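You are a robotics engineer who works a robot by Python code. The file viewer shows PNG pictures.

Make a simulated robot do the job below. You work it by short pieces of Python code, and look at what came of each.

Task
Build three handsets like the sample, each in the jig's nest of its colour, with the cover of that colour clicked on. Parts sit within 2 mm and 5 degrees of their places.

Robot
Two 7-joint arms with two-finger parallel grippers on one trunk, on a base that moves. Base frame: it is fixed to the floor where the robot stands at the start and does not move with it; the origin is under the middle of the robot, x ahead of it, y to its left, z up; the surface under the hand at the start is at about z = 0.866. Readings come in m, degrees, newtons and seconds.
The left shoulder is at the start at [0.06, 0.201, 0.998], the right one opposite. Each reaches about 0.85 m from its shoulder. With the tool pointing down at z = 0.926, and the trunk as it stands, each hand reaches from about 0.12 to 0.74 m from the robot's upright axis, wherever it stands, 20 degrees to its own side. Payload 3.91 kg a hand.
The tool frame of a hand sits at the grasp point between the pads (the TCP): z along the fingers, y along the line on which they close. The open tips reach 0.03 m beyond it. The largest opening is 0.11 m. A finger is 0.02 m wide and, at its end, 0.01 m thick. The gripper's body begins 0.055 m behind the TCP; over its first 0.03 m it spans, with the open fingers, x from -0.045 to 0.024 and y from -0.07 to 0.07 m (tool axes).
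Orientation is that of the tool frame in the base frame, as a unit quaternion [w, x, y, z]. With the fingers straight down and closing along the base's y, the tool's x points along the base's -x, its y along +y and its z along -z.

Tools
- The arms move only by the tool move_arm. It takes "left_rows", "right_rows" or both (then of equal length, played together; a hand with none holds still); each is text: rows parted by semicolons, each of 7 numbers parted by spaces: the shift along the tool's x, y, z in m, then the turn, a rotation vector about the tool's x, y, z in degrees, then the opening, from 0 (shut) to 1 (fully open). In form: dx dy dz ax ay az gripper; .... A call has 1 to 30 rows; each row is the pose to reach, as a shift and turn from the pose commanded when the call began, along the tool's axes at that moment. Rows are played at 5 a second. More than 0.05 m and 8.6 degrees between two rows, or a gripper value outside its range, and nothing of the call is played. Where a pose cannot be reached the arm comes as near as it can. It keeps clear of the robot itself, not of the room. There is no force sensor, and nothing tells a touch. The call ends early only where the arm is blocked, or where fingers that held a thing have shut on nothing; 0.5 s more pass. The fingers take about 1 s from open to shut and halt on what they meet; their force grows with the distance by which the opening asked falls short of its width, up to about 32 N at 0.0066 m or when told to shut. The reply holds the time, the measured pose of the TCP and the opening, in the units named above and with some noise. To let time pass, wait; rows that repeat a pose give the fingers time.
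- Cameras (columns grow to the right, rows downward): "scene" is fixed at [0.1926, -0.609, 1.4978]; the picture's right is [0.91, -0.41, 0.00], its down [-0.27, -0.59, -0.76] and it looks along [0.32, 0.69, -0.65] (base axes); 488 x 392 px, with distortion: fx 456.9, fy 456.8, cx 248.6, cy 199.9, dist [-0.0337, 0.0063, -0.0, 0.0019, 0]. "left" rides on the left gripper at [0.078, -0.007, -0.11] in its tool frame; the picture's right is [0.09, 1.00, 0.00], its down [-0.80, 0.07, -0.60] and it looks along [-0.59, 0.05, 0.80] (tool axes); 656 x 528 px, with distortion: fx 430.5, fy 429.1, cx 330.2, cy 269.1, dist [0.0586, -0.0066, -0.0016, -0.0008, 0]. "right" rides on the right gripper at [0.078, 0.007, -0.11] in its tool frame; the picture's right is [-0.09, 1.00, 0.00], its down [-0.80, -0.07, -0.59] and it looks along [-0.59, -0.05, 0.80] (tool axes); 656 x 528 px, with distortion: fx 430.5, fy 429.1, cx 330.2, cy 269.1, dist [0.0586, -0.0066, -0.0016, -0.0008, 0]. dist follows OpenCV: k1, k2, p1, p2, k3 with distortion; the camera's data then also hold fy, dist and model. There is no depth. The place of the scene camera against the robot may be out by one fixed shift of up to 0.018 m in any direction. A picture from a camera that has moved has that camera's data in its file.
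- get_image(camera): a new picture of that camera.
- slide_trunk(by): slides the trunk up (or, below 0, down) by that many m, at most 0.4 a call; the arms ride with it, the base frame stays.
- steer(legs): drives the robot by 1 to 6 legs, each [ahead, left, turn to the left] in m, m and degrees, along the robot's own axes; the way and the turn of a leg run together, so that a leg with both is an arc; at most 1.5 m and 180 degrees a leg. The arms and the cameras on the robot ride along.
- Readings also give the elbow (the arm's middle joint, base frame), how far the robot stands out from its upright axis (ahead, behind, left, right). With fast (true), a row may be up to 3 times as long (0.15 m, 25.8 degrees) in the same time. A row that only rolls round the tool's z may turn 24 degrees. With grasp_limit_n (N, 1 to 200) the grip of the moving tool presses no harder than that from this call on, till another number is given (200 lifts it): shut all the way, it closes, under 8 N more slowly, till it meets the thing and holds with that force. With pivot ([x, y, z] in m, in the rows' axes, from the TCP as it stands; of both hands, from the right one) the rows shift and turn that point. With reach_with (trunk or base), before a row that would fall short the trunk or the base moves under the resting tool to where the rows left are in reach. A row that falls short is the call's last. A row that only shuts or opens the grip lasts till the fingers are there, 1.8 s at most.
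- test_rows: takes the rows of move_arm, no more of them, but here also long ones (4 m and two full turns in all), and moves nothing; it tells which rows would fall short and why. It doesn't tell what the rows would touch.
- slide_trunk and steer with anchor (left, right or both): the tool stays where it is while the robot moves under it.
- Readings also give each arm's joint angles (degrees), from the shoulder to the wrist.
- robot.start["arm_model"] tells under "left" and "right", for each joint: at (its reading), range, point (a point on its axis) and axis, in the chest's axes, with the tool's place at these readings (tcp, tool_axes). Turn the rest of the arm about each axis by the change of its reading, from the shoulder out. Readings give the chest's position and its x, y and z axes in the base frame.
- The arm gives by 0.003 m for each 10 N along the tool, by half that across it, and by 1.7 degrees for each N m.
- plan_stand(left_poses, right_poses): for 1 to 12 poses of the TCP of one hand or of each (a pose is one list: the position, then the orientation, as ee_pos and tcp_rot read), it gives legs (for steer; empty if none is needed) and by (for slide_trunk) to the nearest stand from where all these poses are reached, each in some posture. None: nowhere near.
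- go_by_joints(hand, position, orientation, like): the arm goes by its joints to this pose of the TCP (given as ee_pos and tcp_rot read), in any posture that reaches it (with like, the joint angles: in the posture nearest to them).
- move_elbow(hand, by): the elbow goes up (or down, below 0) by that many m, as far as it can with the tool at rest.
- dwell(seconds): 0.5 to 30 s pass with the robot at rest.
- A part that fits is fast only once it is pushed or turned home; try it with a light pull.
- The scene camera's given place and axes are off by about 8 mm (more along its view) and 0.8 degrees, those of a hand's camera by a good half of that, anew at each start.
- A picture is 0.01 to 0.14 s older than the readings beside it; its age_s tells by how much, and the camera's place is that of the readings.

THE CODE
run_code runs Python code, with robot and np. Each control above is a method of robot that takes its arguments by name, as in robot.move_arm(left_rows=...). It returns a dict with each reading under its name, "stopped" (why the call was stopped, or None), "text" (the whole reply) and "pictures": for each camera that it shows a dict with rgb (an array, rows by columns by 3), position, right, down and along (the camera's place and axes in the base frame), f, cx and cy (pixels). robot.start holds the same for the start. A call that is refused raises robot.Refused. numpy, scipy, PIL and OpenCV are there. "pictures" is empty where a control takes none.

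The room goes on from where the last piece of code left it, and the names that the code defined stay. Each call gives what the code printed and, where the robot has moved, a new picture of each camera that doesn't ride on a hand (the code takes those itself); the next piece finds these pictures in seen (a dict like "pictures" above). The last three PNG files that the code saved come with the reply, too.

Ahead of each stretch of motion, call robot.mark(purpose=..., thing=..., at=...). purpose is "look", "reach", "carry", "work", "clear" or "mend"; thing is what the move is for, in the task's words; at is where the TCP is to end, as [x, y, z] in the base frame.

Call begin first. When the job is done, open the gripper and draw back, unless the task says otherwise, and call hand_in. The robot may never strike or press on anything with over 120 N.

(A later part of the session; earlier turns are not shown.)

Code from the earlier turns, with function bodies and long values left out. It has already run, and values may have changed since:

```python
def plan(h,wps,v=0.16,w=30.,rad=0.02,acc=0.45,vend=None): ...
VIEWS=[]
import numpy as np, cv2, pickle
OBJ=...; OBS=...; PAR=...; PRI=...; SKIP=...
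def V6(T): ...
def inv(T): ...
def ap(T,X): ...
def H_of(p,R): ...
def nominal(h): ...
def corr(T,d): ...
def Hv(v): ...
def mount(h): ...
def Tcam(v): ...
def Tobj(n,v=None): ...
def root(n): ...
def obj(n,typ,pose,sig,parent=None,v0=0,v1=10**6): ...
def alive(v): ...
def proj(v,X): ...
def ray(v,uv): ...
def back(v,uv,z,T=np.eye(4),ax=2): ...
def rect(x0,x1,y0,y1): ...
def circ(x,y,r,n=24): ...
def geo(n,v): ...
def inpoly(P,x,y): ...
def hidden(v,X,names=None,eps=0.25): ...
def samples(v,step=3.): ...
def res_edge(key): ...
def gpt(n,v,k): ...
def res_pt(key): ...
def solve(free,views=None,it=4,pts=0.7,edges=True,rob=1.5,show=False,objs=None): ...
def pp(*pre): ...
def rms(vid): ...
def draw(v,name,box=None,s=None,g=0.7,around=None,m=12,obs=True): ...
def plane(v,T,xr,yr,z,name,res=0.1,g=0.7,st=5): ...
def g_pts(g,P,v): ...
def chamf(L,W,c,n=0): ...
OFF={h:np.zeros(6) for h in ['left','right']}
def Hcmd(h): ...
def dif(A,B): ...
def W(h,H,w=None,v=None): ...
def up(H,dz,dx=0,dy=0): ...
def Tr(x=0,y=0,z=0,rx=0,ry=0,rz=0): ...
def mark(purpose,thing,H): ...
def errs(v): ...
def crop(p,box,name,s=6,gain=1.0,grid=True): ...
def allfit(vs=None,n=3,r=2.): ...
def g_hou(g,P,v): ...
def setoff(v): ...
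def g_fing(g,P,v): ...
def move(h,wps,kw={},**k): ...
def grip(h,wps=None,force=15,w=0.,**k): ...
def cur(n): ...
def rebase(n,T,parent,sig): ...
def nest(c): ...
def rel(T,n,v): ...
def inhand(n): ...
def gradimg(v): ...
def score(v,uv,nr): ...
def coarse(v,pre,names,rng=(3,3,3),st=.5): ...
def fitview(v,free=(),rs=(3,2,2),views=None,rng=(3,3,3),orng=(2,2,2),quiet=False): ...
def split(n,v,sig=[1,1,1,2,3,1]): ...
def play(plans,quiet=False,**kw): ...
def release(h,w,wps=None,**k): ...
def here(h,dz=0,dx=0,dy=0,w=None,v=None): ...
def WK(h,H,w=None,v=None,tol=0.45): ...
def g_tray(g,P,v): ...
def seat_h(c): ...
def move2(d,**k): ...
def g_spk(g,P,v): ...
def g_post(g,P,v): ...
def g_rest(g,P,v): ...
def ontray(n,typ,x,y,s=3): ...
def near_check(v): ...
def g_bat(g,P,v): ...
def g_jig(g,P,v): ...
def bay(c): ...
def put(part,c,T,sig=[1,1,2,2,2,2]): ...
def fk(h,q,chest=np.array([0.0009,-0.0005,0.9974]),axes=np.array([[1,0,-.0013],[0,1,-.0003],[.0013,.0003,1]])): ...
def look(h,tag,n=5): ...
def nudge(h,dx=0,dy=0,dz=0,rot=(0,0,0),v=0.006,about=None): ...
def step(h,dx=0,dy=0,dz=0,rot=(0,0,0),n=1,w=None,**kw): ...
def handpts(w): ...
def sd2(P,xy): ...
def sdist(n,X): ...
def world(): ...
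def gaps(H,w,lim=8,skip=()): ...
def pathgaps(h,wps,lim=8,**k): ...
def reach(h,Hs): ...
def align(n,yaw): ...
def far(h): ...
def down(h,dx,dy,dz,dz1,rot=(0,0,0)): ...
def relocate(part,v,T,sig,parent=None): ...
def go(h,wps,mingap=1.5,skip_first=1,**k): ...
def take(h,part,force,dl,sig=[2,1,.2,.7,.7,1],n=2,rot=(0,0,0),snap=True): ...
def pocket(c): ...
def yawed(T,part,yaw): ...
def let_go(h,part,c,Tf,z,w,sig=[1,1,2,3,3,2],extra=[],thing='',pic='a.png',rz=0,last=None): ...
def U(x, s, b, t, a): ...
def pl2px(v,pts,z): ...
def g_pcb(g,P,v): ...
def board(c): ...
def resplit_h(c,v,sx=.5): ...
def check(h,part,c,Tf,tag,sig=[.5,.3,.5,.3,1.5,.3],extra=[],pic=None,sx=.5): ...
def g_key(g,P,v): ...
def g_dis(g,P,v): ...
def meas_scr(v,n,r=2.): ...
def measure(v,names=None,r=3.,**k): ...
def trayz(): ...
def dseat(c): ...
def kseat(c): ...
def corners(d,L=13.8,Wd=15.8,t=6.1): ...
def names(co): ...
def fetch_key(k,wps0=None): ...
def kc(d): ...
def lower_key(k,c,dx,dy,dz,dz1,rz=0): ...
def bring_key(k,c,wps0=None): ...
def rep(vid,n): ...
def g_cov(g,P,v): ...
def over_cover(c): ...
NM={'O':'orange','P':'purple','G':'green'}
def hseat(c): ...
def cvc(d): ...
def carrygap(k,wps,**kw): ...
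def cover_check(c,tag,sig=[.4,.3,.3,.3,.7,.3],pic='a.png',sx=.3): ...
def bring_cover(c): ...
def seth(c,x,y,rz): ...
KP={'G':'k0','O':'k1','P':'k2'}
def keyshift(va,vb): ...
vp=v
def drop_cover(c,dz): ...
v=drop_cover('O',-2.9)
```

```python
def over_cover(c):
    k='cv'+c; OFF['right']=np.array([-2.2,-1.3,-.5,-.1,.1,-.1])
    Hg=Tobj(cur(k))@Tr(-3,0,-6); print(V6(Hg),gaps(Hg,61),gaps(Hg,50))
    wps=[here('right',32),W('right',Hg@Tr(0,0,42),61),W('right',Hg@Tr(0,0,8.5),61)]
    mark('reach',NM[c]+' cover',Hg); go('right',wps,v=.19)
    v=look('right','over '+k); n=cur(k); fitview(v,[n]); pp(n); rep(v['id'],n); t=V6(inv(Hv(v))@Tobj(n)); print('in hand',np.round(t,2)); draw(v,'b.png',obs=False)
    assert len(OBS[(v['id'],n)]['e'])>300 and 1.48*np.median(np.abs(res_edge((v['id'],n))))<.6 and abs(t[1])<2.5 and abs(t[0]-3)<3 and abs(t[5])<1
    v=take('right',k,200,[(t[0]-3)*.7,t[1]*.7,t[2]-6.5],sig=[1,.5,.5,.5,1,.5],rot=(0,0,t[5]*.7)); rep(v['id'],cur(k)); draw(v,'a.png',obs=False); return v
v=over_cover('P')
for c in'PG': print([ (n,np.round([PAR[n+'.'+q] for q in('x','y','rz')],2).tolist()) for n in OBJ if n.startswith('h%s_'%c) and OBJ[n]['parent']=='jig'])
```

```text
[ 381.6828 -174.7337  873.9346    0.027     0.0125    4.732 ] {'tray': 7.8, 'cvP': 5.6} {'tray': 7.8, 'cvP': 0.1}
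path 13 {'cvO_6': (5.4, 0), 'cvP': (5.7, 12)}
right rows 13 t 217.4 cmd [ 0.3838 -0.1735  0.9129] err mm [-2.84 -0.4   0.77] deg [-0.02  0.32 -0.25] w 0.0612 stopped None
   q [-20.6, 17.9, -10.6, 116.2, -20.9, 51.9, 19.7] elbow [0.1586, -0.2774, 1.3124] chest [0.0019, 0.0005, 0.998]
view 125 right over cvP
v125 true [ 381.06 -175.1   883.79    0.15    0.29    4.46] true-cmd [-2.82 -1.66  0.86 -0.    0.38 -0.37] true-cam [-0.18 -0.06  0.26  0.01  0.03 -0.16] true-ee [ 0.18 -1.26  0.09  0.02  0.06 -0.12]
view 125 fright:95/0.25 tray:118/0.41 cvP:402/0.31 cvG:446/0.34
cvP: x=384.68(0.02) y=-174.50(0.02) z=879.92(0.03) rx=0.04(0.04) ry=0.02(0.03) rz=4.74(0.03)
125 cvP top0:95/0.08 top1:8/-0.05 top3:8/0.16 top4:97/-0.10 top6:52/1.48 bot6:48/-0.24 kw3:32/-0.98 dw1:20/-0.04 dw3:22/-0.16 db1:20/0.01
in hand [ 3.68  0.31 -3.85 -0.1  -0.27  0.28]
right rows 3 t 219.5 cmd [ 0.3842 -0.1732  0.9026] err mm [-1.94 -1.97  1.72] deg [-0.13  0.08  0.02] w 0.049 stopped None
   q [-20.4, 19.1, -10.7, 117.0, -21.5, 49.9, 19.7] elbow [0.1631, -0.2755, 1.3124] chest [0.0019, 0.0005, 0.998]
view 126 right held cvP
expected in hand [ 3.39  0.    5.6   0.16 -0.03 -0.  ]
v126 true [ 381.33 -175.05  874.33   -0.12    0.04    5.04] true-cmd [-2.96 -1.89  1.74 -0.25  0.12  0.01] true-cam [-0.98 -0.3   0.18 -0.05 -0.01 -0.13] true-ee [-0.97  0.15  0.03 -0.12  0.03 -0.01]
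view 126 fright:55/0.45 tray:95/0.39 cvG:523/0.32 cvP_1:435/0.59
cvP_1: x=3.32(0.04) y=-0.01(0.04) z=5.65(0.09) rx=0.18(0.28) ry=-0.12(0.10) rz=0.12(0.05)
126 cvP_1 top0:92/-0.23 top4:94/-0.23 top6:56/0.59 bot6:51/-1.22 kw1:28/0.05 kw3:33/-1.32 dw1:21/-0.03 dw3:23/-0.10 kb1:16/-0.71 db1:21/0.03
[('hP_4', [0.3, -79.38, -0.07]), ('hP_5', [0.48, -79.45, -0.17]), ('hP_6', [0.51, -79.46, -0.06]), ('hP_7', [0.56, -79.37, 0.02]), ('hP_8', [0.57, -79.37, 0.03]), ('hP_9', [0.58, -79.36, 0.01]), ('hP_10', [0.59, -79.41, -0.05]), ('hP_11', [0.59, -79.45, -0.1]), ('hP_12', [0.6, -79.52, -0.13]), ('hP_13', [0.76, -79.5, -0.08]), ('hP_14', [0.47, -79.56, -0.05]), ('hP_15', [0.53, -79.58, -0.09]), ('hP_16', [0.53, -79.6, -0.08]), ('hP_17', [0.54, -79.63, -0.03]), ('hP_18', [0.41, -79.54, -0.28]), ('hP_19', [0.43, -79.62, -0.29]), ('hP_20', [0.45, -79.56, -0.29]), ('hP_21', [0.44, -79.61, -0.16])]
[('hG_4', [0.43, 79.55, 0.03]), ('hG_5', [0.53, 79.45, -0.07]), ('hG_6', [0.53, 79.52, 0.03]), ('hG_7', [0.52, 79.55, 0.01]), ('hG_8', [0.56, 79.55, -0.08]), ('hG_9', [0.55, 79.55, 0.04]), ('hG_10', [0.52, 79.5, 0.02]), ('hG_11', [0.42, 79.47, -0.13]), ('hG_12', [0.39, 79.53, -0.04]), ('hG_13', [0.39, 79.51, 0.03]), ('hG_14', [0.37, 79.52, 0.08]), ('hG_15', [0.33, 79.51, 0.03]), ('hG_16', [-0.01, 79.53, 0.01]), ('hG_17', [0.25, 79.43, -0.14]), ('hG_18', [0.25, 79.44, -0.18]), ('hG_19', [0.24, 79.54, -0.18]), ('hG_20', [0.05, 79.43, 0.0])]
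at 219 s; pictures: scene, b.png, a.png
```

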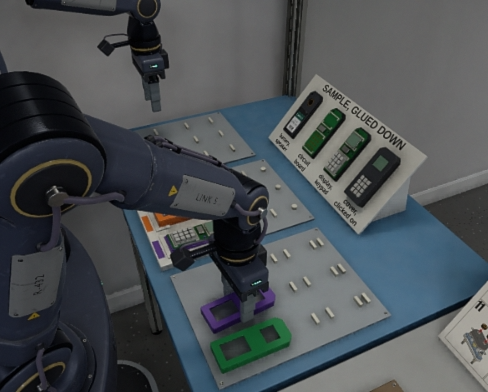

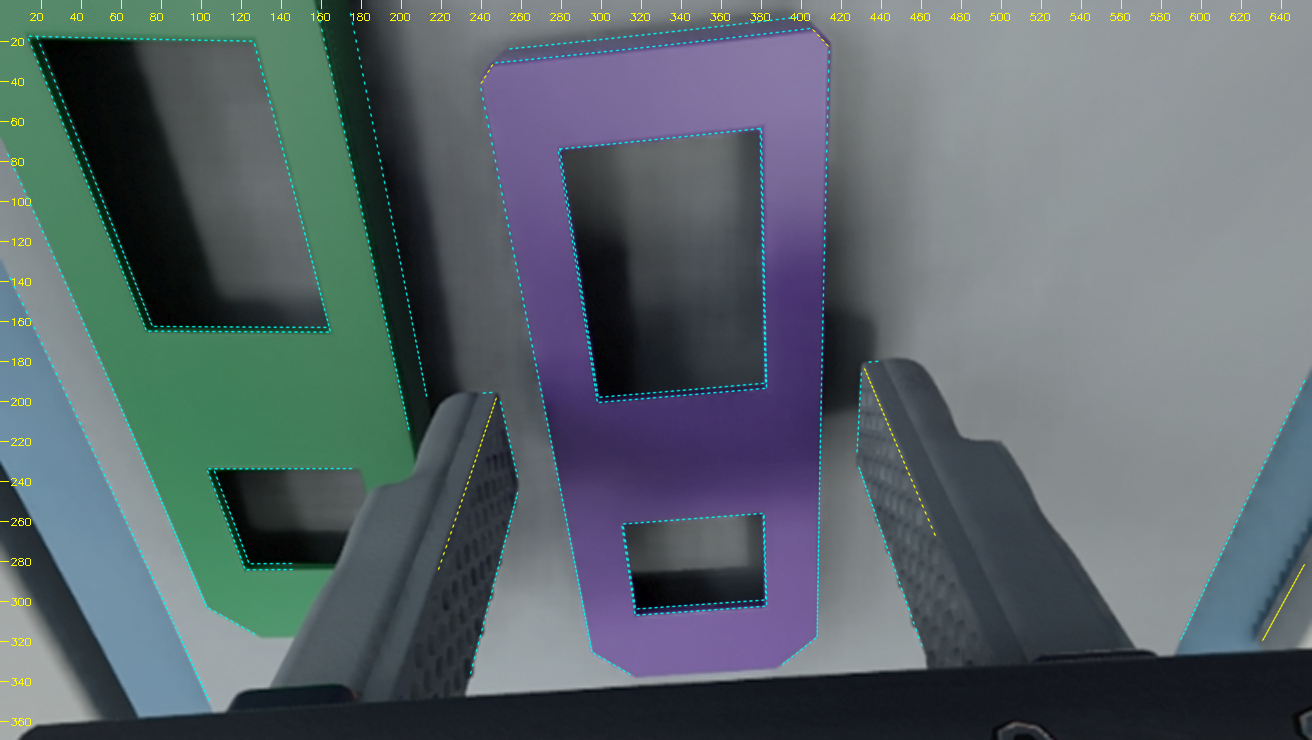

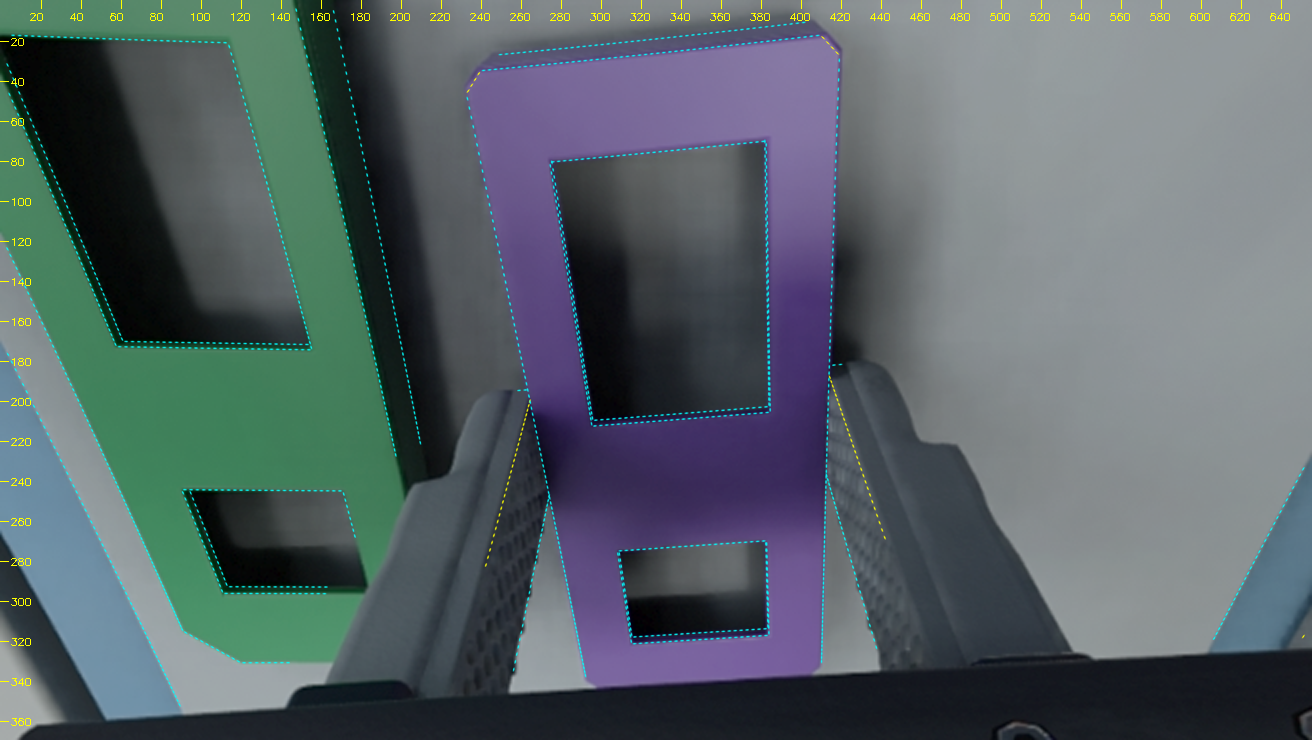

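```python
def bring_cover(c,lift=45,hi=28):
    k='cv'+c; OFF['right']=np.array([-2.3,-1.1,0,0,.1,-.15])
    Ht=hseat(c)@Tr(0,0,20)@inv(inhand(k)); print(V6(Ht),gaps(Ht,50),gaps(up(Ht,-9),61))
    wps=[here('right',lift),W('right',up(Ht,hi)),W('right',Ht)]; g=carrygap(k,wps); print(g); assert min(a[1] for a in g[2:])>1.5
    for p,R,w in plan('right',wps)[1:]: assert min(list(gaps(corr(H_of(p,R),OFF['right']),49).values())+[9])>2
    mark('carry',NM[c]+' cover',Ht); move('right',wps)
    return cover_check(c,k+' over')
seth('P',.4,-79.55,-.12)
v,d,C=bring_cover('P'); draw(v,'b.png',box=(430,0,656,350),obs=False)
```

```text
[374.9578  10.4744 896.2575  -0.1774   0.0814  -0.3035] {} {}
[('tray', 7.6), ('tray', 30.6), ('tray', 43.9), ('tray', 45.1), ('tray', 46.3), ('jig', 38.2), ('k2_6', 18.9), ('k2_6', 19.0), ('k2_6', 16.4), ('c0_13', 8.5), ('c0_13', 4.4)]
right rows 11 t 222.0 cmd [0.3772 0.0117 0.9263] err mm [-2.35 -0.37  0.24] deg [-0.05  0.13  0.04] w 0.049 stopped None
   q [-40.2, 33.5, -2.9, 103.7, -17.2, 56.7, 49.0] elbow [0.2029, -0.185, 1.3055] chest [0.002, 0.0009, 0.998]
view 127 right cvP over
v127 true [374.64  11.11 897.49  -0.51   0.28  -0.36] true-cmd [-2.62 -0.46  1.24 -0.34  0.3  -0.2 ] true-cam [-1.4  -0.73  1.4  -0.35  0.26 -0.24] true-ee [-0.2  -0.07  0.99 -0.28  0.17 -0.24]
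view 127 fright:52/0.42 jig:148/0.56 k2_6:176/0.33 c0_13:12/0.65 hO_27:42/1.23 cvO_6:257/0.96 k1_10:283/0.33 cvP_2:391/0.32 d2_6:41/1.02
cvP_2: x=3.08(0.03) y=0.04(0.03) z=6.19(0.07) rx=0.11(0.23) ry=0.29(0.08) rz=-0.03(0.04)
hP_22: x=0.40(0.30) y=-79.55(0.50) z=8.12(0.03) rx=0.00(0.05) ry=0.00(0.05) rz=-0.12(0.40)
127 hP_22 none
==> part in target frame [-0.54  0.72 21.76 -0.4   0.62 -0.21]  tips over housing 15.60
bottom centre [-0.6993  0.6166  6.6648] corner heights FL FR NL NR [5.83 6.17 7.16 7.5 ]
127 cvP_2 top0:86/0.00 top4:86/-0.01 top6:56/-0.04 bot6:33/-0.38 kw1:28/0.28 kw3:34/0.29 dw1:21/-0.14 dw3:21/-0.06 kb1:11/-0.59 db1:15/-0.13
at 222 s; pictures: scene, a.png, b.png
```

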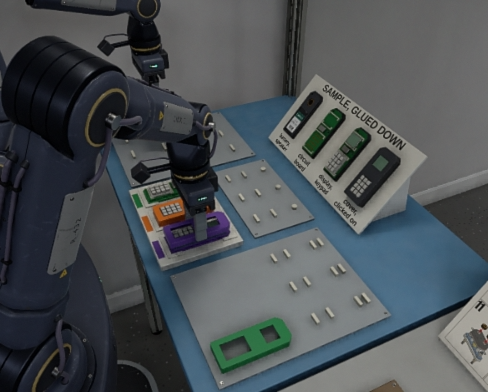

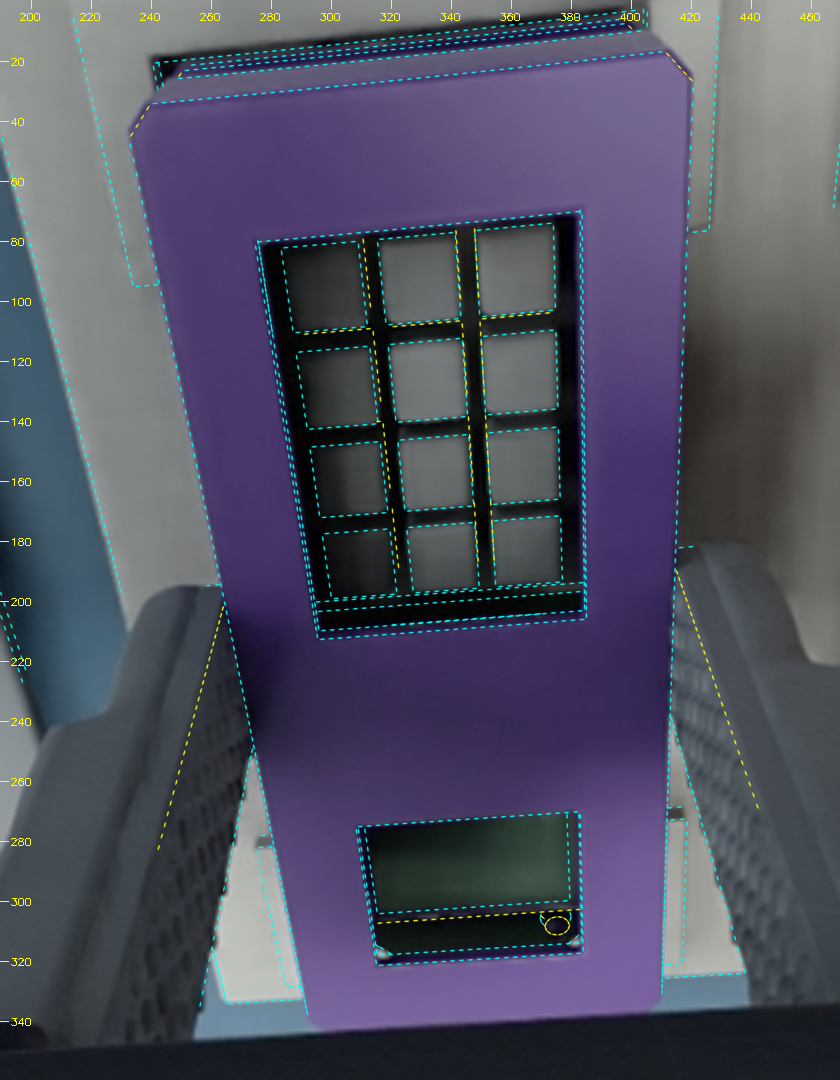

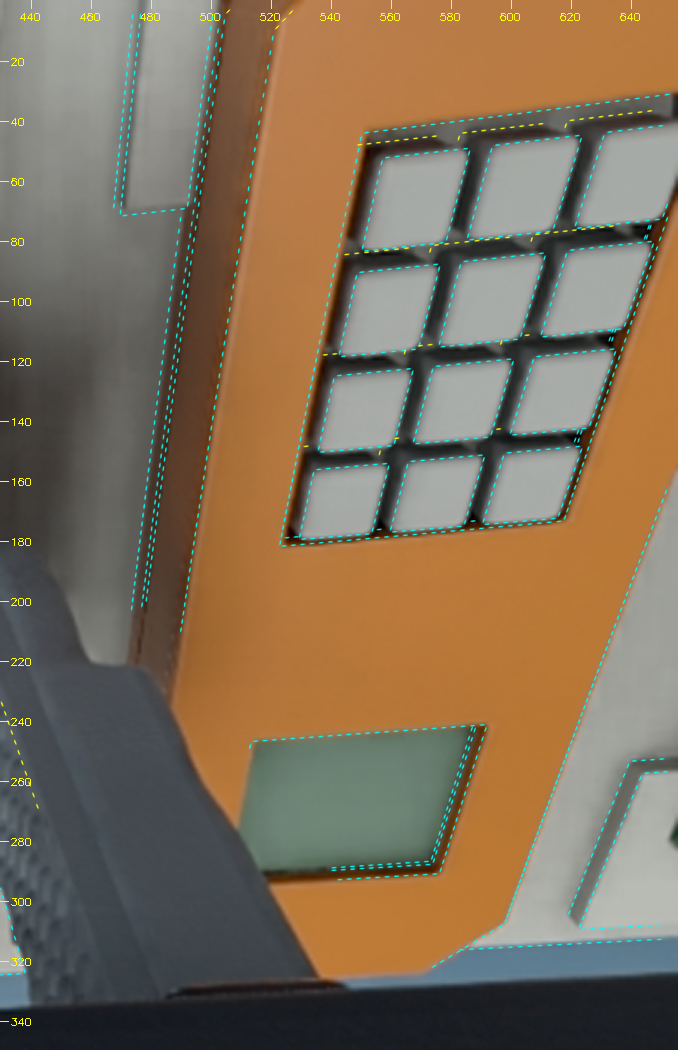

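```python
flat=[cur(k) for k in('k0','k1','k2','d0','d1','d2','cvO')]
for n in flat:
    for k in('rx','ry'): PAR[n+'.'+k]=0.; PRI[n+'.'+k]=(0,.03)
for i in range(119,128):
    for k in('d0','d2'):
        if (k=='d0' or i==127): SKIP[(i,cur(k))]=['']; OBS.pop((i,cur(k)),None)
_measure2=measure
def measure(v,names=None,r=3.,**k):
    _measure2(v,names,r,**k)
    if v['id']>=119:
        for n in alive(v):
            if OBJ[n]['type']=='dis': OBS.pop((v['id'],n),None)
ids=[113,116,117,118,119,120,124,127]
n=cur('cvP'); PRI[n+'.ry']=(-.05,.1)
for it in range(2):
    for i in ids: measure(VIEWS[i],r=2.5)
    solve([q for q in flat if q[0]!='d']+[n,'key','hP_21','c0_13','hO_27']+['v%d'%i for i in ids])
errs(v); rms(127); pp(n,'key','hP_21',cur('k2'),cur('cvO')); rep(127,'jig'); d=rel(hseat('P'),'cvP',v); print(np.round(d,2)); C=cvc(d)
draw(v,'a.png',obs=False)
```

```text
v127 true [375.09  10.99 896.55  -0.21   0.08  -0.21] true-cmd [-2.17 -0.58  0.29 -0.03  0.1  -0.05] true-cam [-0.95 -0.85  0.46 -0.04  0.07 -0.09] true-ee [ 0.25 -0.19  0.05  0.02 -0.03 -0.09]
view 127 fright:52/0.44 jig:176/0.66 tray:23/2.17 k2_6:186/0.35 c0_13:13/0.38 hO_27:42/0.14 cvO_6:282/0.19 k1_10:307/0.32 cvP_2:395/0.28
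cvP_2: x=3.08(0.03) y=0.03(0.03) z=6.13(0.07) rx=0.13(0.23) ry=0.11(0.07) rz=-0.03(0.04)
key: L=22.87(0.01) W=16.89(0.01) h=6.58(0.01) t=3.12(0.03) dx=10.17(0.00) dy=9.74(0.00) a=4.11(0.00) b=3.91(0.00)
hP_21: x=0.45(0.03) y=-79.57(0.02) z=8.21(0.03) rx=-0.01(0.05) ry=0.10(0.04) rz=0.03(0.03)
k2_6: x=-27.87(0.01) y=-79.36(0.02) z=20.67(0.03) rx=0.02(0.03) ry=-0.02(0.03) rz=-0.57(0.03)
cvO_6: x=0.43(0.03) y=-0.45(0.03) z=19.61(0.06) rx=-0.01(0.03) ry=0.02(0.03) rz=-0.07(0.03)
127 jig bFP0:12/0.03 bFP2:14/0.94 uFP3:1/0.00 uFP9:1/0.21 bNP0:29/0.61 bNP2:23/-1.11 bNP3:1/-1.62 bNP5:3/-0.63 bNP7:2/-0.37 bNO0:12/-0.48 bNO6:9/-0.15 bNO7:6/-1.32 uNO0:12/-0.21 bFG0:17/0.36 bFG1:9/-0.09 bFG9:3/0.17 uFG0:18/0.16 uFG9:4/-0.19
[-0.11  0.57 20.77 -0.08  0.24 -0.05]
bottom centre [-0.1764  0.5488  5.6731] corner heights FL FR NL NR [5.38 5.45 5.9  5.97]
at 222 s; pictures: a.png
```

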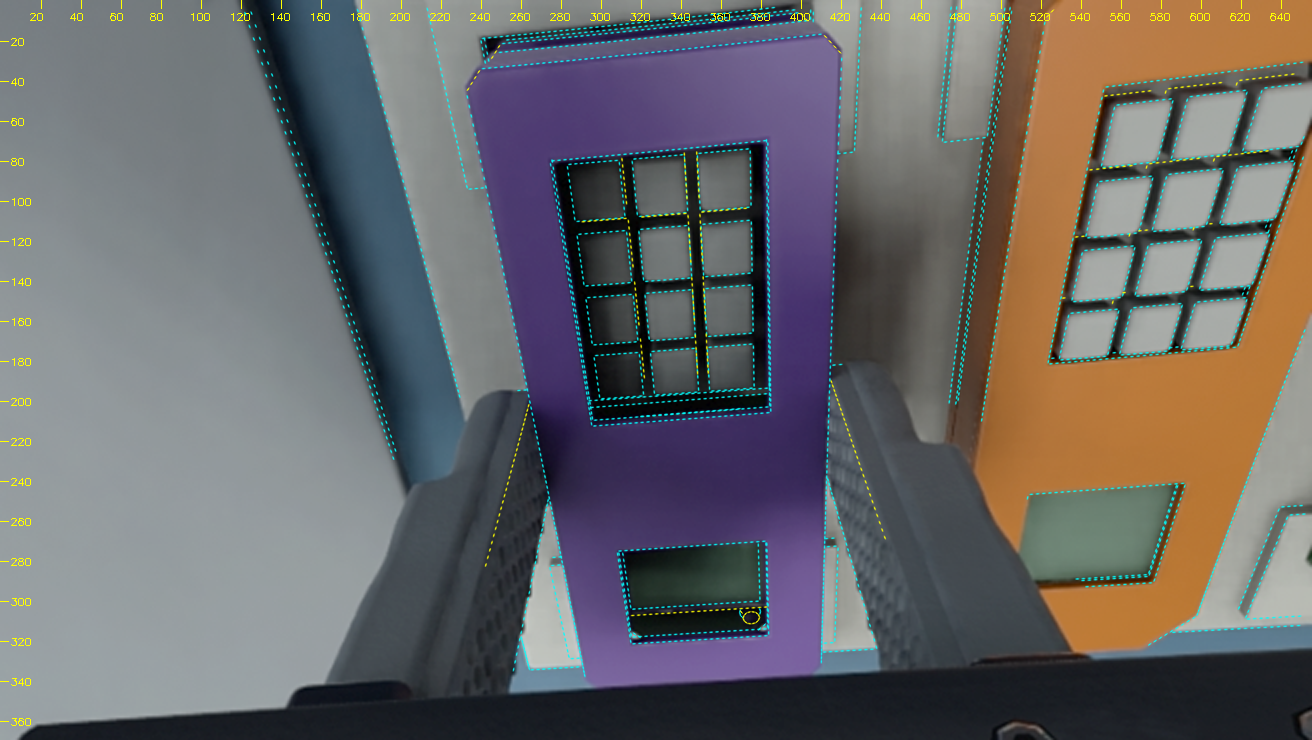

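```python
seth('P',.42,-79.56,-.06)
down('right',.1,-.45,-4.6,-1.5,rot=(0,-.1,.05))
v,d,C=cover_check('P','cvP lower',sig=[.2,.2,.1,.1,.1,.2])
```

```text
right rows 2 t 222.7 cmd [0.3773 0.0112 0.9217] err mm [-0.8  -0.02  2.04] deg [ 0.06  0.12 -0.01] w 0.049 stopped None
   q [-40.0, 33.7, -3.0, 104.0, -17.3, 56.0, 48.8] elbow [0.2053, -0.1857, 1.3046] chest [0.002, 0.0009, 0.998]
view 128 right cvP lower
v128 true [375.86   9.53 893.26  -0.13   0.08  -0.18] true-cmd [-1.5  -1.59  1.6   0.04  0.19 -0.07] true-cam [-1.47 -1.24  0.92 -0.01  0.09 -0.09] true-ee [-0.64 -1.61 -0.44 -0.02  0.08 -0.06]
view 128 fright:47/0.38 jig:192/0.76 tray:25/1.90 k2_6:194/0.23 c0_13:17/0.32 hO_27:41/0.19 cvO_6:272/0.21 k1_10:310/0.38 cvP_3:420/0.28 hP_23:5/0.16
cvP_3: x=3.05(0.03) y=0.04(0.03) z=6.18(0.06) rx=0.12(0.10) ry=0.19(0.06) rz=-0.04(0.04)
hP_23: x=0.18(0.07) y=-79.47(0.20) z=8.12(0.03) rx=0.00(0.05) ry=-0.00(0.05) rz=-0.18(0.16)
128 hP_23 fl4:1/-0.02 fl6:4/-0.02
==> part in target frame [ 0.86 -0.96 17.54 -0.01  0.3   0.03]  tips over housing 11.36
bottom centre [ 0.7761 -0.9638  2.439 ] corner heights FL FR NL NR [2.11 2.12 2.76 2.77]
128 cvP_3 top0:86/-0.00 top4:90/-0.04 top6:56/0.13 bot6:50/-0.24 kw1:28/0.15 kw3:22/0.44 dw1:21/-0.08 dw3:22/-0.04 kb1:26/-0.56 db1:19/-0.07
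at 223 s; pictures: scene, a.png
```

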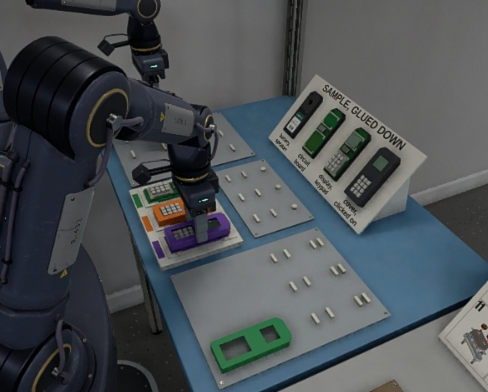

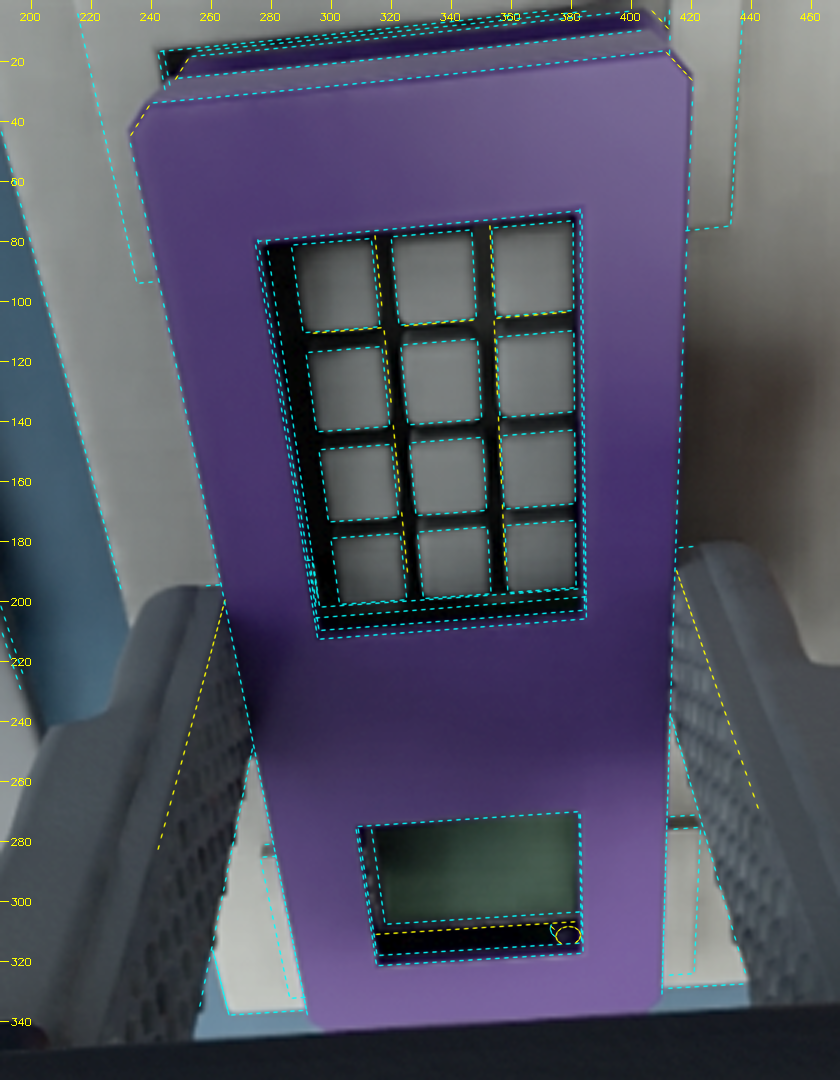

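```python
seth('P',.38,-79.56,-.06)
down('right',-.45,.65,-.9,.8,rot=(0,-.1,0))
v,d,C=cover_check('P','cvP lower2',sig=[.2,.2,.1,.1,.1,.2],sx=.05)
```

```text
right rows 2 t 223.5 cmd [0.3768 0.0119 0.9208] err mm [-0.79 -0.87  0.94] deg [ 0.06  0.22 -0.01] w 0.049 stopped None
   q [-40.1, 33.8, -3.0, 104.1, -17.3, 55.8, 49.0] elbow [0.2032, -0.1835, 1.304] chest [0.0021, 0.001, 0.998]
view 129 right cvP lower2
v129 true [375.3   10.72 891.83  -0.15   0.07  -0.18] true-cmd [-1.6  -1.06  1.07  0.03  0.29 -0.08] true-cam [-1.38 -0.68  0.27 -0.07  0.11 -0.18] true-ee [-0.7  -0.22  0.13 -0.04  0.07 -0.07]
view 129 fright:52/0.42 jig:200/0.69 tray:29/1.86 k2_6:228/0.24 hO_27:39/0.13 cvO_6:266/0.20 k1_10:314/0.34 cvP_4:373/0.18
cvP_4: x=3.02(0.03) y=0.05(0.03) z=6.22(0.06) rx=0.11(0.10) ry=0.19(0.06) rz=-0.03(0.04)
hP_24: x=0.38(0.05) y=-79.56(0.50) z=8.12(0.03) rx=0.00(0.05) ry=0.00(0.05) rz=-0.06(0.40)
129 hP_24 none
==> part in target frame [ 0.06  0.31 16.14 -0.04  0.31 -0.08]  tips over housing 9.93
bottom centre [-0.0235  0.3022  1.0383] corner heights FL FR NL NR [0.69 0.73 1.35 1.39]
129 cvP_4 top0:86/0.01 top4:88/0.01 top6:55/0.12 bot6:50/-0.15 kw1:28/0.12 kw3:6/0.60 dw1:21/-0.08 dw3:22/-0.07 db1:17/-0.08
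at 223 s; pictures: scene, a.png
```

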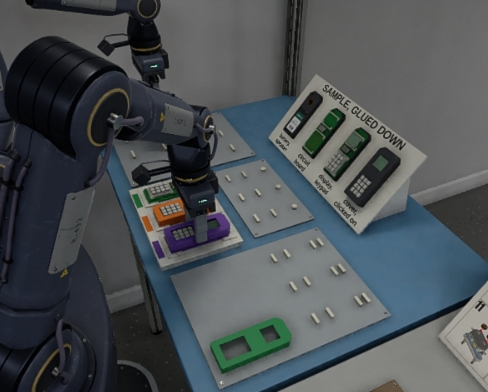

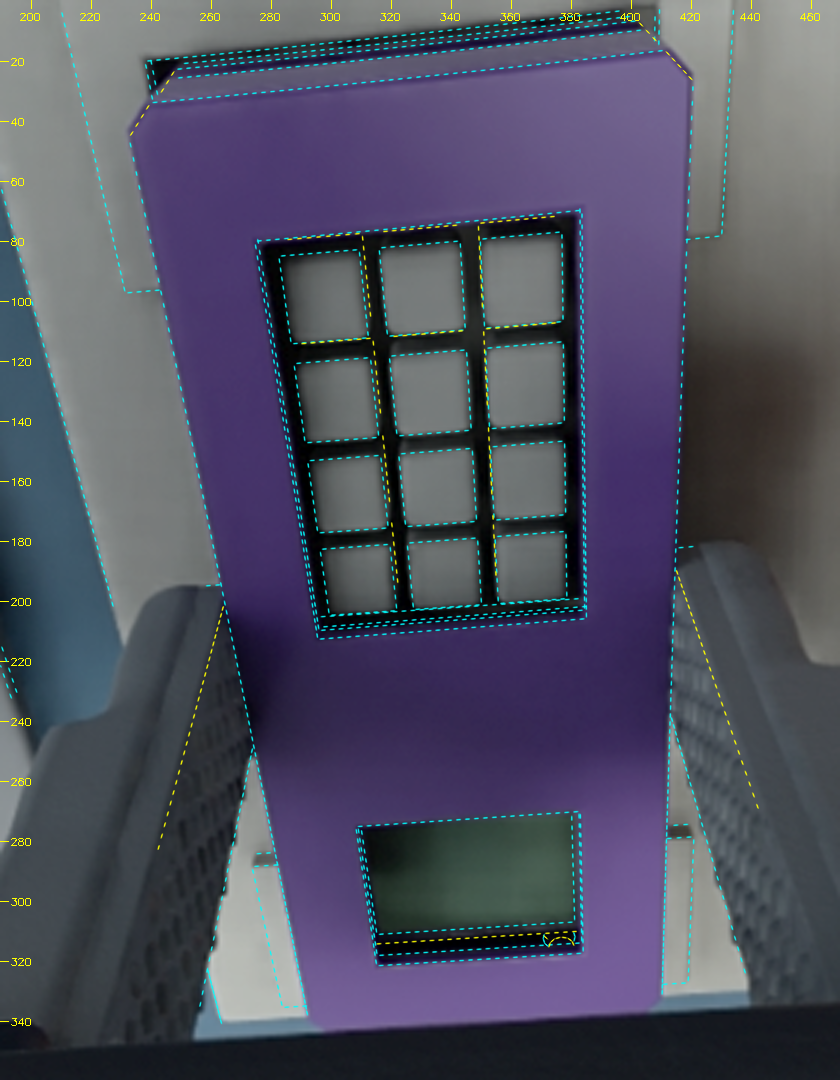

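```python
def press_cover(c,d):
    k='cv'+c; S=[.2,.2,.1,.1,.2,.2]
    mark('work',NM[c]+' cover',up(Hcmd('right'),11.5-d[2]))
    down('right',-.6*d[0],-.6*d[1],11.0-d[2],(11.0-d[2])/3)
    v1,d,C=cover_check(c,k+' on',sig=S,sx=.05)
    assert d[2]<13.3 and abs(d[4])<.8,'not engaged'
    load=dif(Hv(v1),Hcmd('right'))[2]; dz=-(10.5-load); print('press',dz)
    step('right',0,0,dz,n=3); S[2]=1
    vp,d,C=cover_check(c,k+' pressed',sig=S,sx=.05); keyshift(v1,vp)
    assert d[2]<11.9,'not home'
    dz=dif(Hv(vp),Hcmd('right'))[2]+1.4
    mark('work',NM[c]+' cover',up(Hcmd('right'),dz)); step('right',0,0,dz,n=3)
    v=look('right',k+' pulled'); keyshift(vp,v); SKIP[(v['id'],cur(KP[c]))]=['k','b']; fitview(v,[]); d=rel(hseat(c),k,v); print('pulled to',np.round(d,2)); draw(v,'b.png',box=(190,0,470,360),obs=False)
    return v,d
v,d=press_cover('P',d)
```

```text
right rows 2 t 224.2 cmd [0.3768 0.0117 0.9156] err mm [-0.96 -1.18  1.88] deg [0.18 0.1  0.1 ] w 0.049 stopped None
   q [-40.0, 34.2, -3.1, 104.6, -17.5, 54.8, 49.1] elbow [0.2056, -0.1806, 1.3015] chest [0.0019, 0.001, 0.998]
view 130 right cvP on
v130 true [375.17  10.52 887.16  -0.11   0.09   0.08] true-cmd [-1.7  -1.07  1.54  0.07  0.3   0.19] true-cam [ 0.68 -0.51  0.86 -0.14  0.16  0.04] true-ee [-0.69  0.02 -0.34 -0.11  0.2   0.08]
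view 130 fright:52/0.37 jig:204/0.56 tray:35/2.07 k2_6:253/0.31 hO_27:38/0.35 cvO_6:247/0.36 k1_10:308/0.38 cvP_5:334/0.21
cvP_5: x=3.03(0.03) y=0.05(0.03) z=6.20(0.07) rx=0.09(0.10) ry=0.15(0.08) rz=-0.02(0.04)
hP_25: x=0.38(0.05) y=-79.56(0.50) z=8.12(0.03) rx=0.00(0.05) ry=0.00(0.05) rz=-0.06(0.40)
130 hP_25 none
==> part in target frame [-0.06  0.13 11.46 -0.01  0.28  0.19]  tips over housing 5.26
bottom centre [-0.1295  0.1232 -3.6435] corner heights FL FR NL NR [-3.95 -3.94 -3.35 -3.34]
130 cvP_5 top0:91/-0.03 top4:88/-0.02 top6:55/0.06 kw1:1/-0.63 kw3:34/-0.01 dw1:21/-0.04 dw3:23/-0.19 db1:21/-0.15
press -8.95855722952615
right rows 3 t 224.9 cmd [0.3768 0.0117 0.9067] err mm [-0.96 -1.18 10.64] deg [ 0.18 -0.01 -0.01] w 0.049 stopped None
   q [-39.9, 34.3, -3.1, 104.6, -17.5, 54.6, 49.1] elbow [0.204, -0.1805, 1.3009] chest [0.0009, 0.0001, 0.9972]
view 131 right cvP pressed
v131 true [375.23  10.52 886.96  -0.09   0.03   0.08] true-cmd [-1.65 -1.07 10.3   0.09  0.24  0.19] true-cam [ 0.73 -0.48  0.84 -0.16  0.19  0.06] true-ee [-0.69  0.02 -0.34 -0.09  0.26  0.2 ]
view 131 fright:52/0.38 jig:204/0.55 tray:32/1.89 k2_6:251/0.29 hO_27:38/0.41 cvO_6:246/0.36 k1_10:305/0.40 cvP_6:336/0.24
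cvP_6: x=3.05(0.04) y=0.04(0.03) z=6.17(0.09) rx=0.09(0.10) ry=0.13(0.09) rz=-0.02(0.04)
hP_26: x=0.38(0.05) y=-79.56(0.50) z=8.12(0.03) rx=0.00(0.05) ry=0.00(0.05) rz=-0.06(0.40)
131 hP_26 none
==> part in target frame [ 0.01  0.12 11.22  0.    0.2   0.19]  tips over housing 5.06
bottom centre [-0.0462  0.1172 -3.8791] corner heights FL FR NL NR [-4.1  -4.1  -3.66 -3.66]
131 cvP_6 top0:91/-0.03 top4:90/-0.04 top6:55/0.04 kw1:1/-0.64 kw3:34/-0.01 dw1:21/-0.04 dw3:23/-0.21 db1:21/-0.09
keys: shift px [-0.03  0.12] scale 1.0008 1.0009
right rows 3 t 225.9 cmd [0.3768 0.0117 0.9184] err mm [-2.46 -1.58  0.94] deg [ 0.06  0.22 -0.01] w 0.049 stopped None
   q [-40.1, 33.9, -3.1, 104.6, -17.4, 55.3, 49.1] elbow [0.2039, -0.1825, 1.2993] chest [0.0011, 0.0011, 0.9972]
view 132 right cvP pulled
keys: shift px [ 0.02 -0.12] scale 0.9997 1.0001
v132 true [374.3    9.75 888.88  -0.1   -0.02  -0.17] true-cmd [-2.57 -1.84  0.52  0.07  0.2  -0.06] true-cam [-0.4  -0.68  1.02  0.   -0.06 -0.15] true-ee [ 0.   -0.29 -0.42  0.01 -0.02 -0.05]
view 132 fright:52/0.41 jig:202/0.65 tray:32/0.75 hO_27:47/0.51 cvO_6:267/0.23 k1_10:305/0.30 cvP_6:321/0.22
pulled to [-0.92 -0.67 13.15 -0.01  0.16 -0.06]
at 226 s; pictures: scene, a.png, b.png
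```

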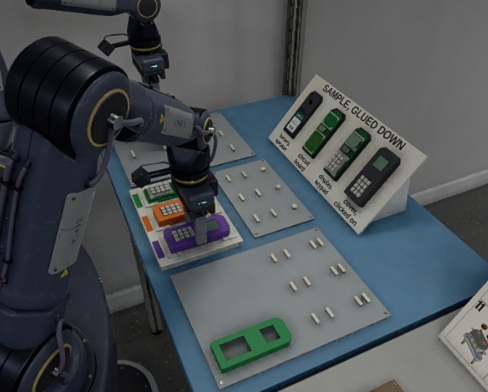

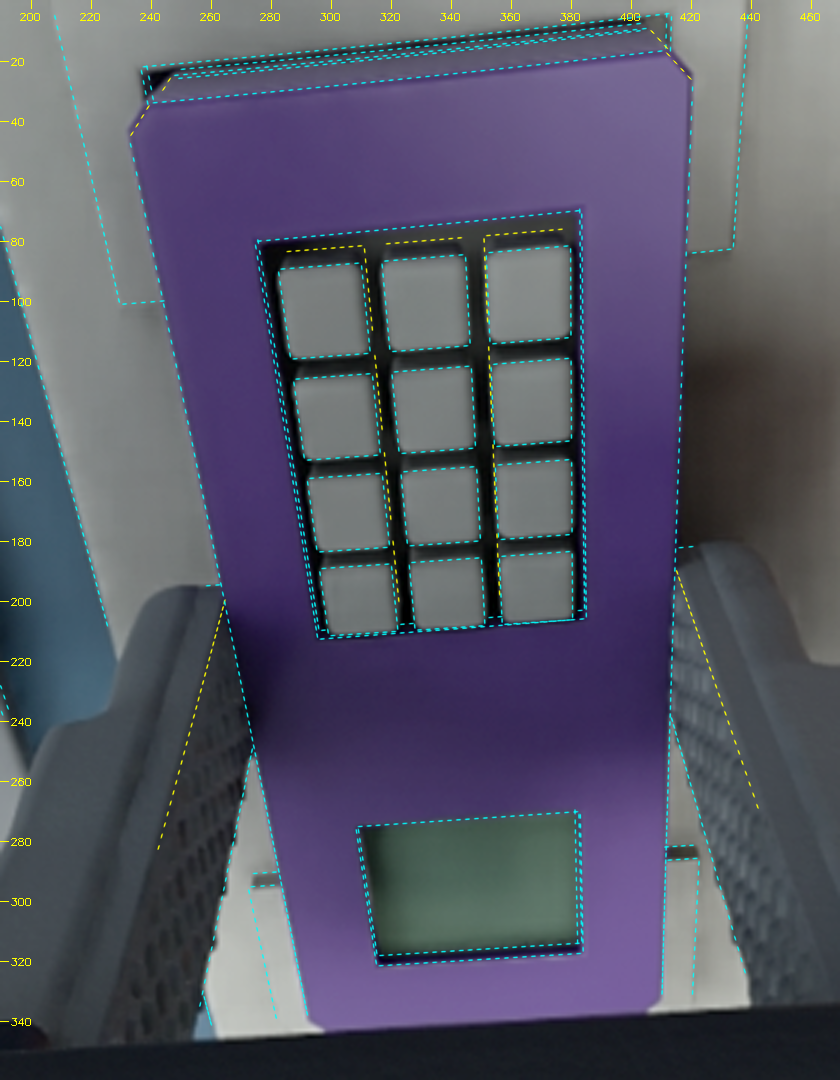

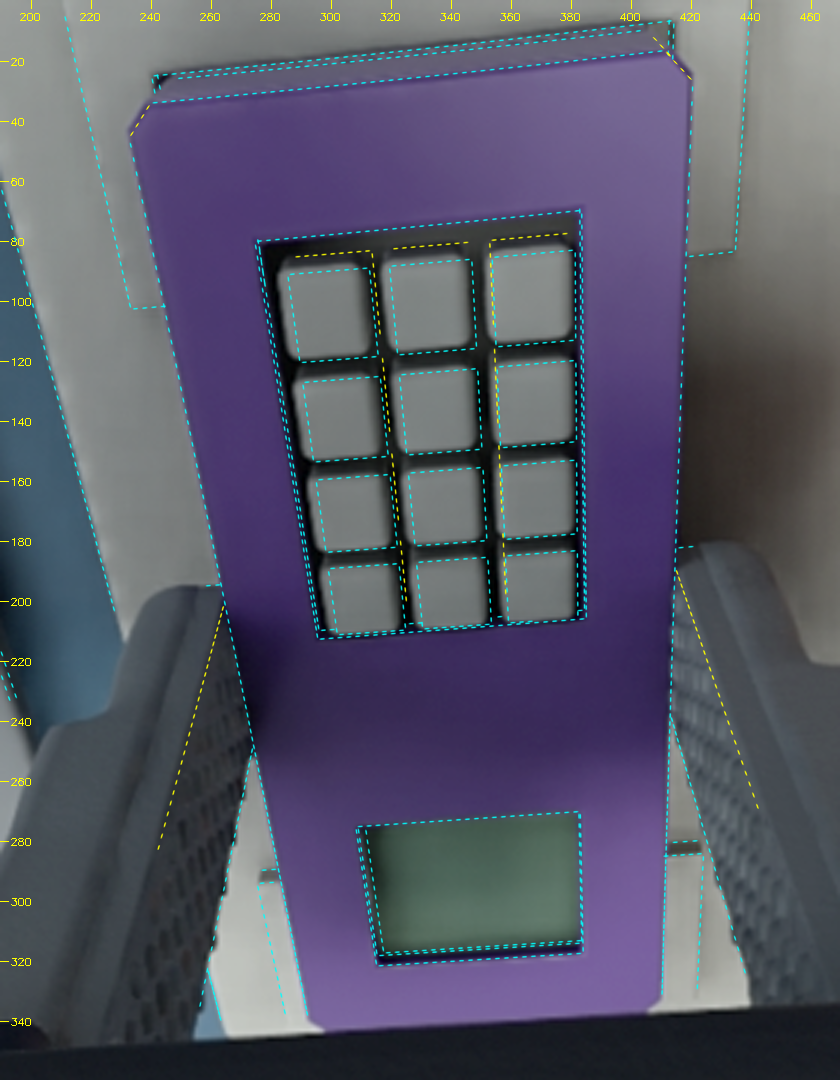

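```python
def drop_cover(c,dz,dx=.1,dy=0):
    k='cv'+c; mark('carry',NM[c]+' handset',up(Hcmd('right'),dz)); step('right',dx,dy,dz)
    mark('clear',NM[c]+' cover',Hcmd('right')); release('right',61)
    n=put(k,c,hseat(c)@Tr(-.3,0,11.4),[1,1,1,1,1,.5]); v=look('right','released '+k); kn=split(KP[c],v,[1,1,1,.3,.3,.5])
    fitview(v,[n,kn],orng=(1,1,0)); d=rel(hseat(c),k,v); print('==> cover on housing',np.round(d,2),' in nest',np.round(rel(nest(c),k,v),2),' keys in cover',np.round(V6(inv(Tobj(n))@Tobj(kn)),2)); draw(v,'a.png',box=(190,0,470,360),obs=False); return v
v=drop_cover('P',-2.5,.4,.1)
```

```text
right rows 1 t 226.3 cmd [0.3772 0.0118 0.9159] err mm [-2.36 -2.68  1.74] deg [ 0.29  0.33 -0.01] w 0.049 stopped None
   q [-39.8, 34.2, -3.1, 104.5, -17.4, 55.0, 48.9] elbow [0.2055, -0.1849, 1.3038] chest [0.001, 0.0012, 0.9975]
right rows 1 t 227.1 cmd [0.3772 0.0118 0.9159] err mm [-1.96 -2.78  1.24] deg [-0.17 -0.24 -0.01] w 0.0611 stopped None
   q [-40.2, 34.2, -3.3, 104.7, -17.8, 54.7, 49.3] elbow [0.2051, -0.182, 1.3023] chest [0.001, 0.001, 0.9975]
view 133 right released cvP
v133 true [375.98   9.44 886.66  -0.26  -0.38  -0.12] true-cmd [-1.29 -2.25  0.81 -0.09 -0.16 -0.02] true-cam [-1.12 -0.83 -0.18  0.03 -0.02 -0.18] true-ee [ 0.54  0.62 -0.44  0.08  0.08 -0.01]
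view 133 fright:90/0.26 jig:198/0.65 tray:37/0.72 hO_27:53/0.57 cvO_6:232/0.30 k1_10:289/0.25 cvP_7:350/0.21 k2_7:258/0.17
==> cover on housing [ 0.1  -0.67 11.19  0.01 -0.01 -0.01]  in nest [ 0.43 -0.32 11.19  0.01 -0.01 -0.07]  keys in cover [-28.44   0.16   1.41  -0.14   0.29  -0.5 ]
at 227 s; pictures: scene, a.png
```

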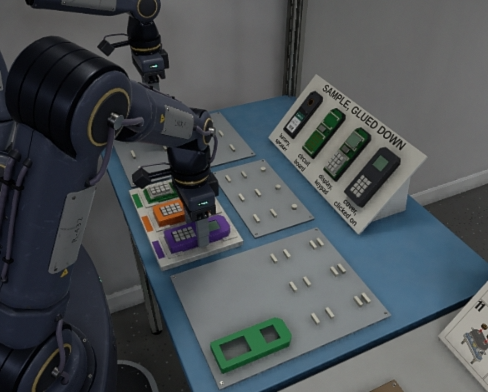

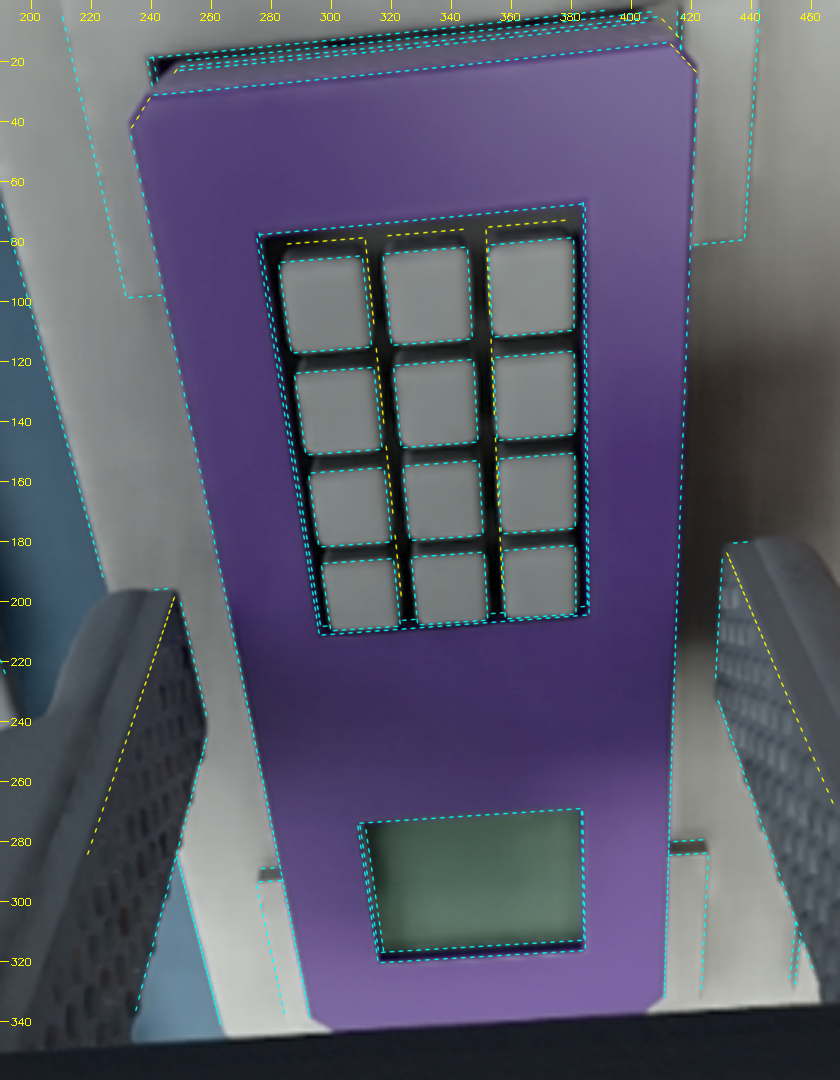

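```python
rebase('hP',inv(Tobj('jig'))@Tobj(cur('cvP'))@Tr(0,0,-11.2),'jig',[.3,.3,.05,.05,.05,.2])
v=over_cover('G')
```

```text
[ 369.5602 -249.9836  873.8052    0.0079   -0.0019   -0.101 ] {'tray': 7.7, 'cvG': 5.6} {'tray': 7.7, 'cvG': 0.1}
path 13 {'cvP_7': (5.0, 0), 'cvG': (5.7, 12)}
right rows 13 t 230.8 cmd [ 0.3717 -0.2487  0.9128] err mm [-1.81  0.94 -0.51] deg [ 0.12  0.1  -0.11] w 0.0611 stopped None
   q [-13.1, 12.3, -15.5, 118.0, -21.5, 51.3, 11.6] elbow [0.1313, -0.2991, 1.3149] chest [0.0004, -0.0007, 0.9968]
view 134 right over cvG
v134 true [ 369.7  -249.    882.79    0.19   -0.02   -0.06] true-cmd [-2.06 -0.32 -0.02  0.08  0.09 -0.06] true-cam [-1.75 -0.64  1.03  0.11 -0.04 -0.23] true-ee [-0.2  -1.32  0.49 -0.04 -0.02  0.06]
view 134 fright:93/0.26 tray:54/0.50 cvG:420/0.34
cvG: x=372.58(0.02) y=-250.02(0.03) z=879.75(0.04) rx=0.06(0.03) ry=-0.03(0.03) rz=-0.05(0.03)
134 cvG top0:96/0.07 top1:8/-0.05 top3:9/-0.02 top4:97/-0.16 top6:53/1.09 bot6:42/-0.66 kw1:13/0.08 kw3:32/-0.04 dw1:20/-0.10 dw3:22/-0.24 kb1:8/-0.57 db1:20/-0.04
in hand [ 2.88 -1.02 -3.04 -0.13 -0.01  0.01]
right rows 3 t 232.7 cmd [ 0.3716 -0.2494  0.9033] err mm [-2.03  1.02  1.04] deg [ 0.12  0.1  -0.12] w 0.0492 stopped None
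   q [-12.5, 13.4, -15.8, 118.7, -21.5, 49.5, 11.5] elbow [0.1367, -0.2984, 1.3127] chest [0.0003, -0.0007, 0.9968]
view 135 right held cvG
expected in hand [ 2.48  0.    6.22 -0.17 -0.2   0.  ]
v135 true [ 370.09 -249.58  873.53    0.23    0.18   -0.11] true-cmd [-1.59 -0.21  0.27  0.12  0.28 -0.11] true-cam [-0.7  -0.75  0.73  0.02  0.05 -0.15] true-ee [ 0.49 -1.3  -0.77 -0.    0.18  0.01]
view 135 fright:56/0.45 tray:41/0.12 cvG_1:437/0.46
cvG_1: x=3.32(0.04) y=-0.03(0.04) z=5.74(0.09) rx=-0.07(0.28) ry=-0.26(0.10) rz=0.20(0.04)
135 cvG_1 top0:93/-0.10 top4:93/-0.16 top6:56/0.82 bot6:50/-1.05 kw1:28/0.06 kw3:34/-0.27 dw1:21/-0.05 dw3:23/-0.24 kb1:18/-0.69 db1:21/0.00
at 233 s; pictures: scene, b.png, a.png
```

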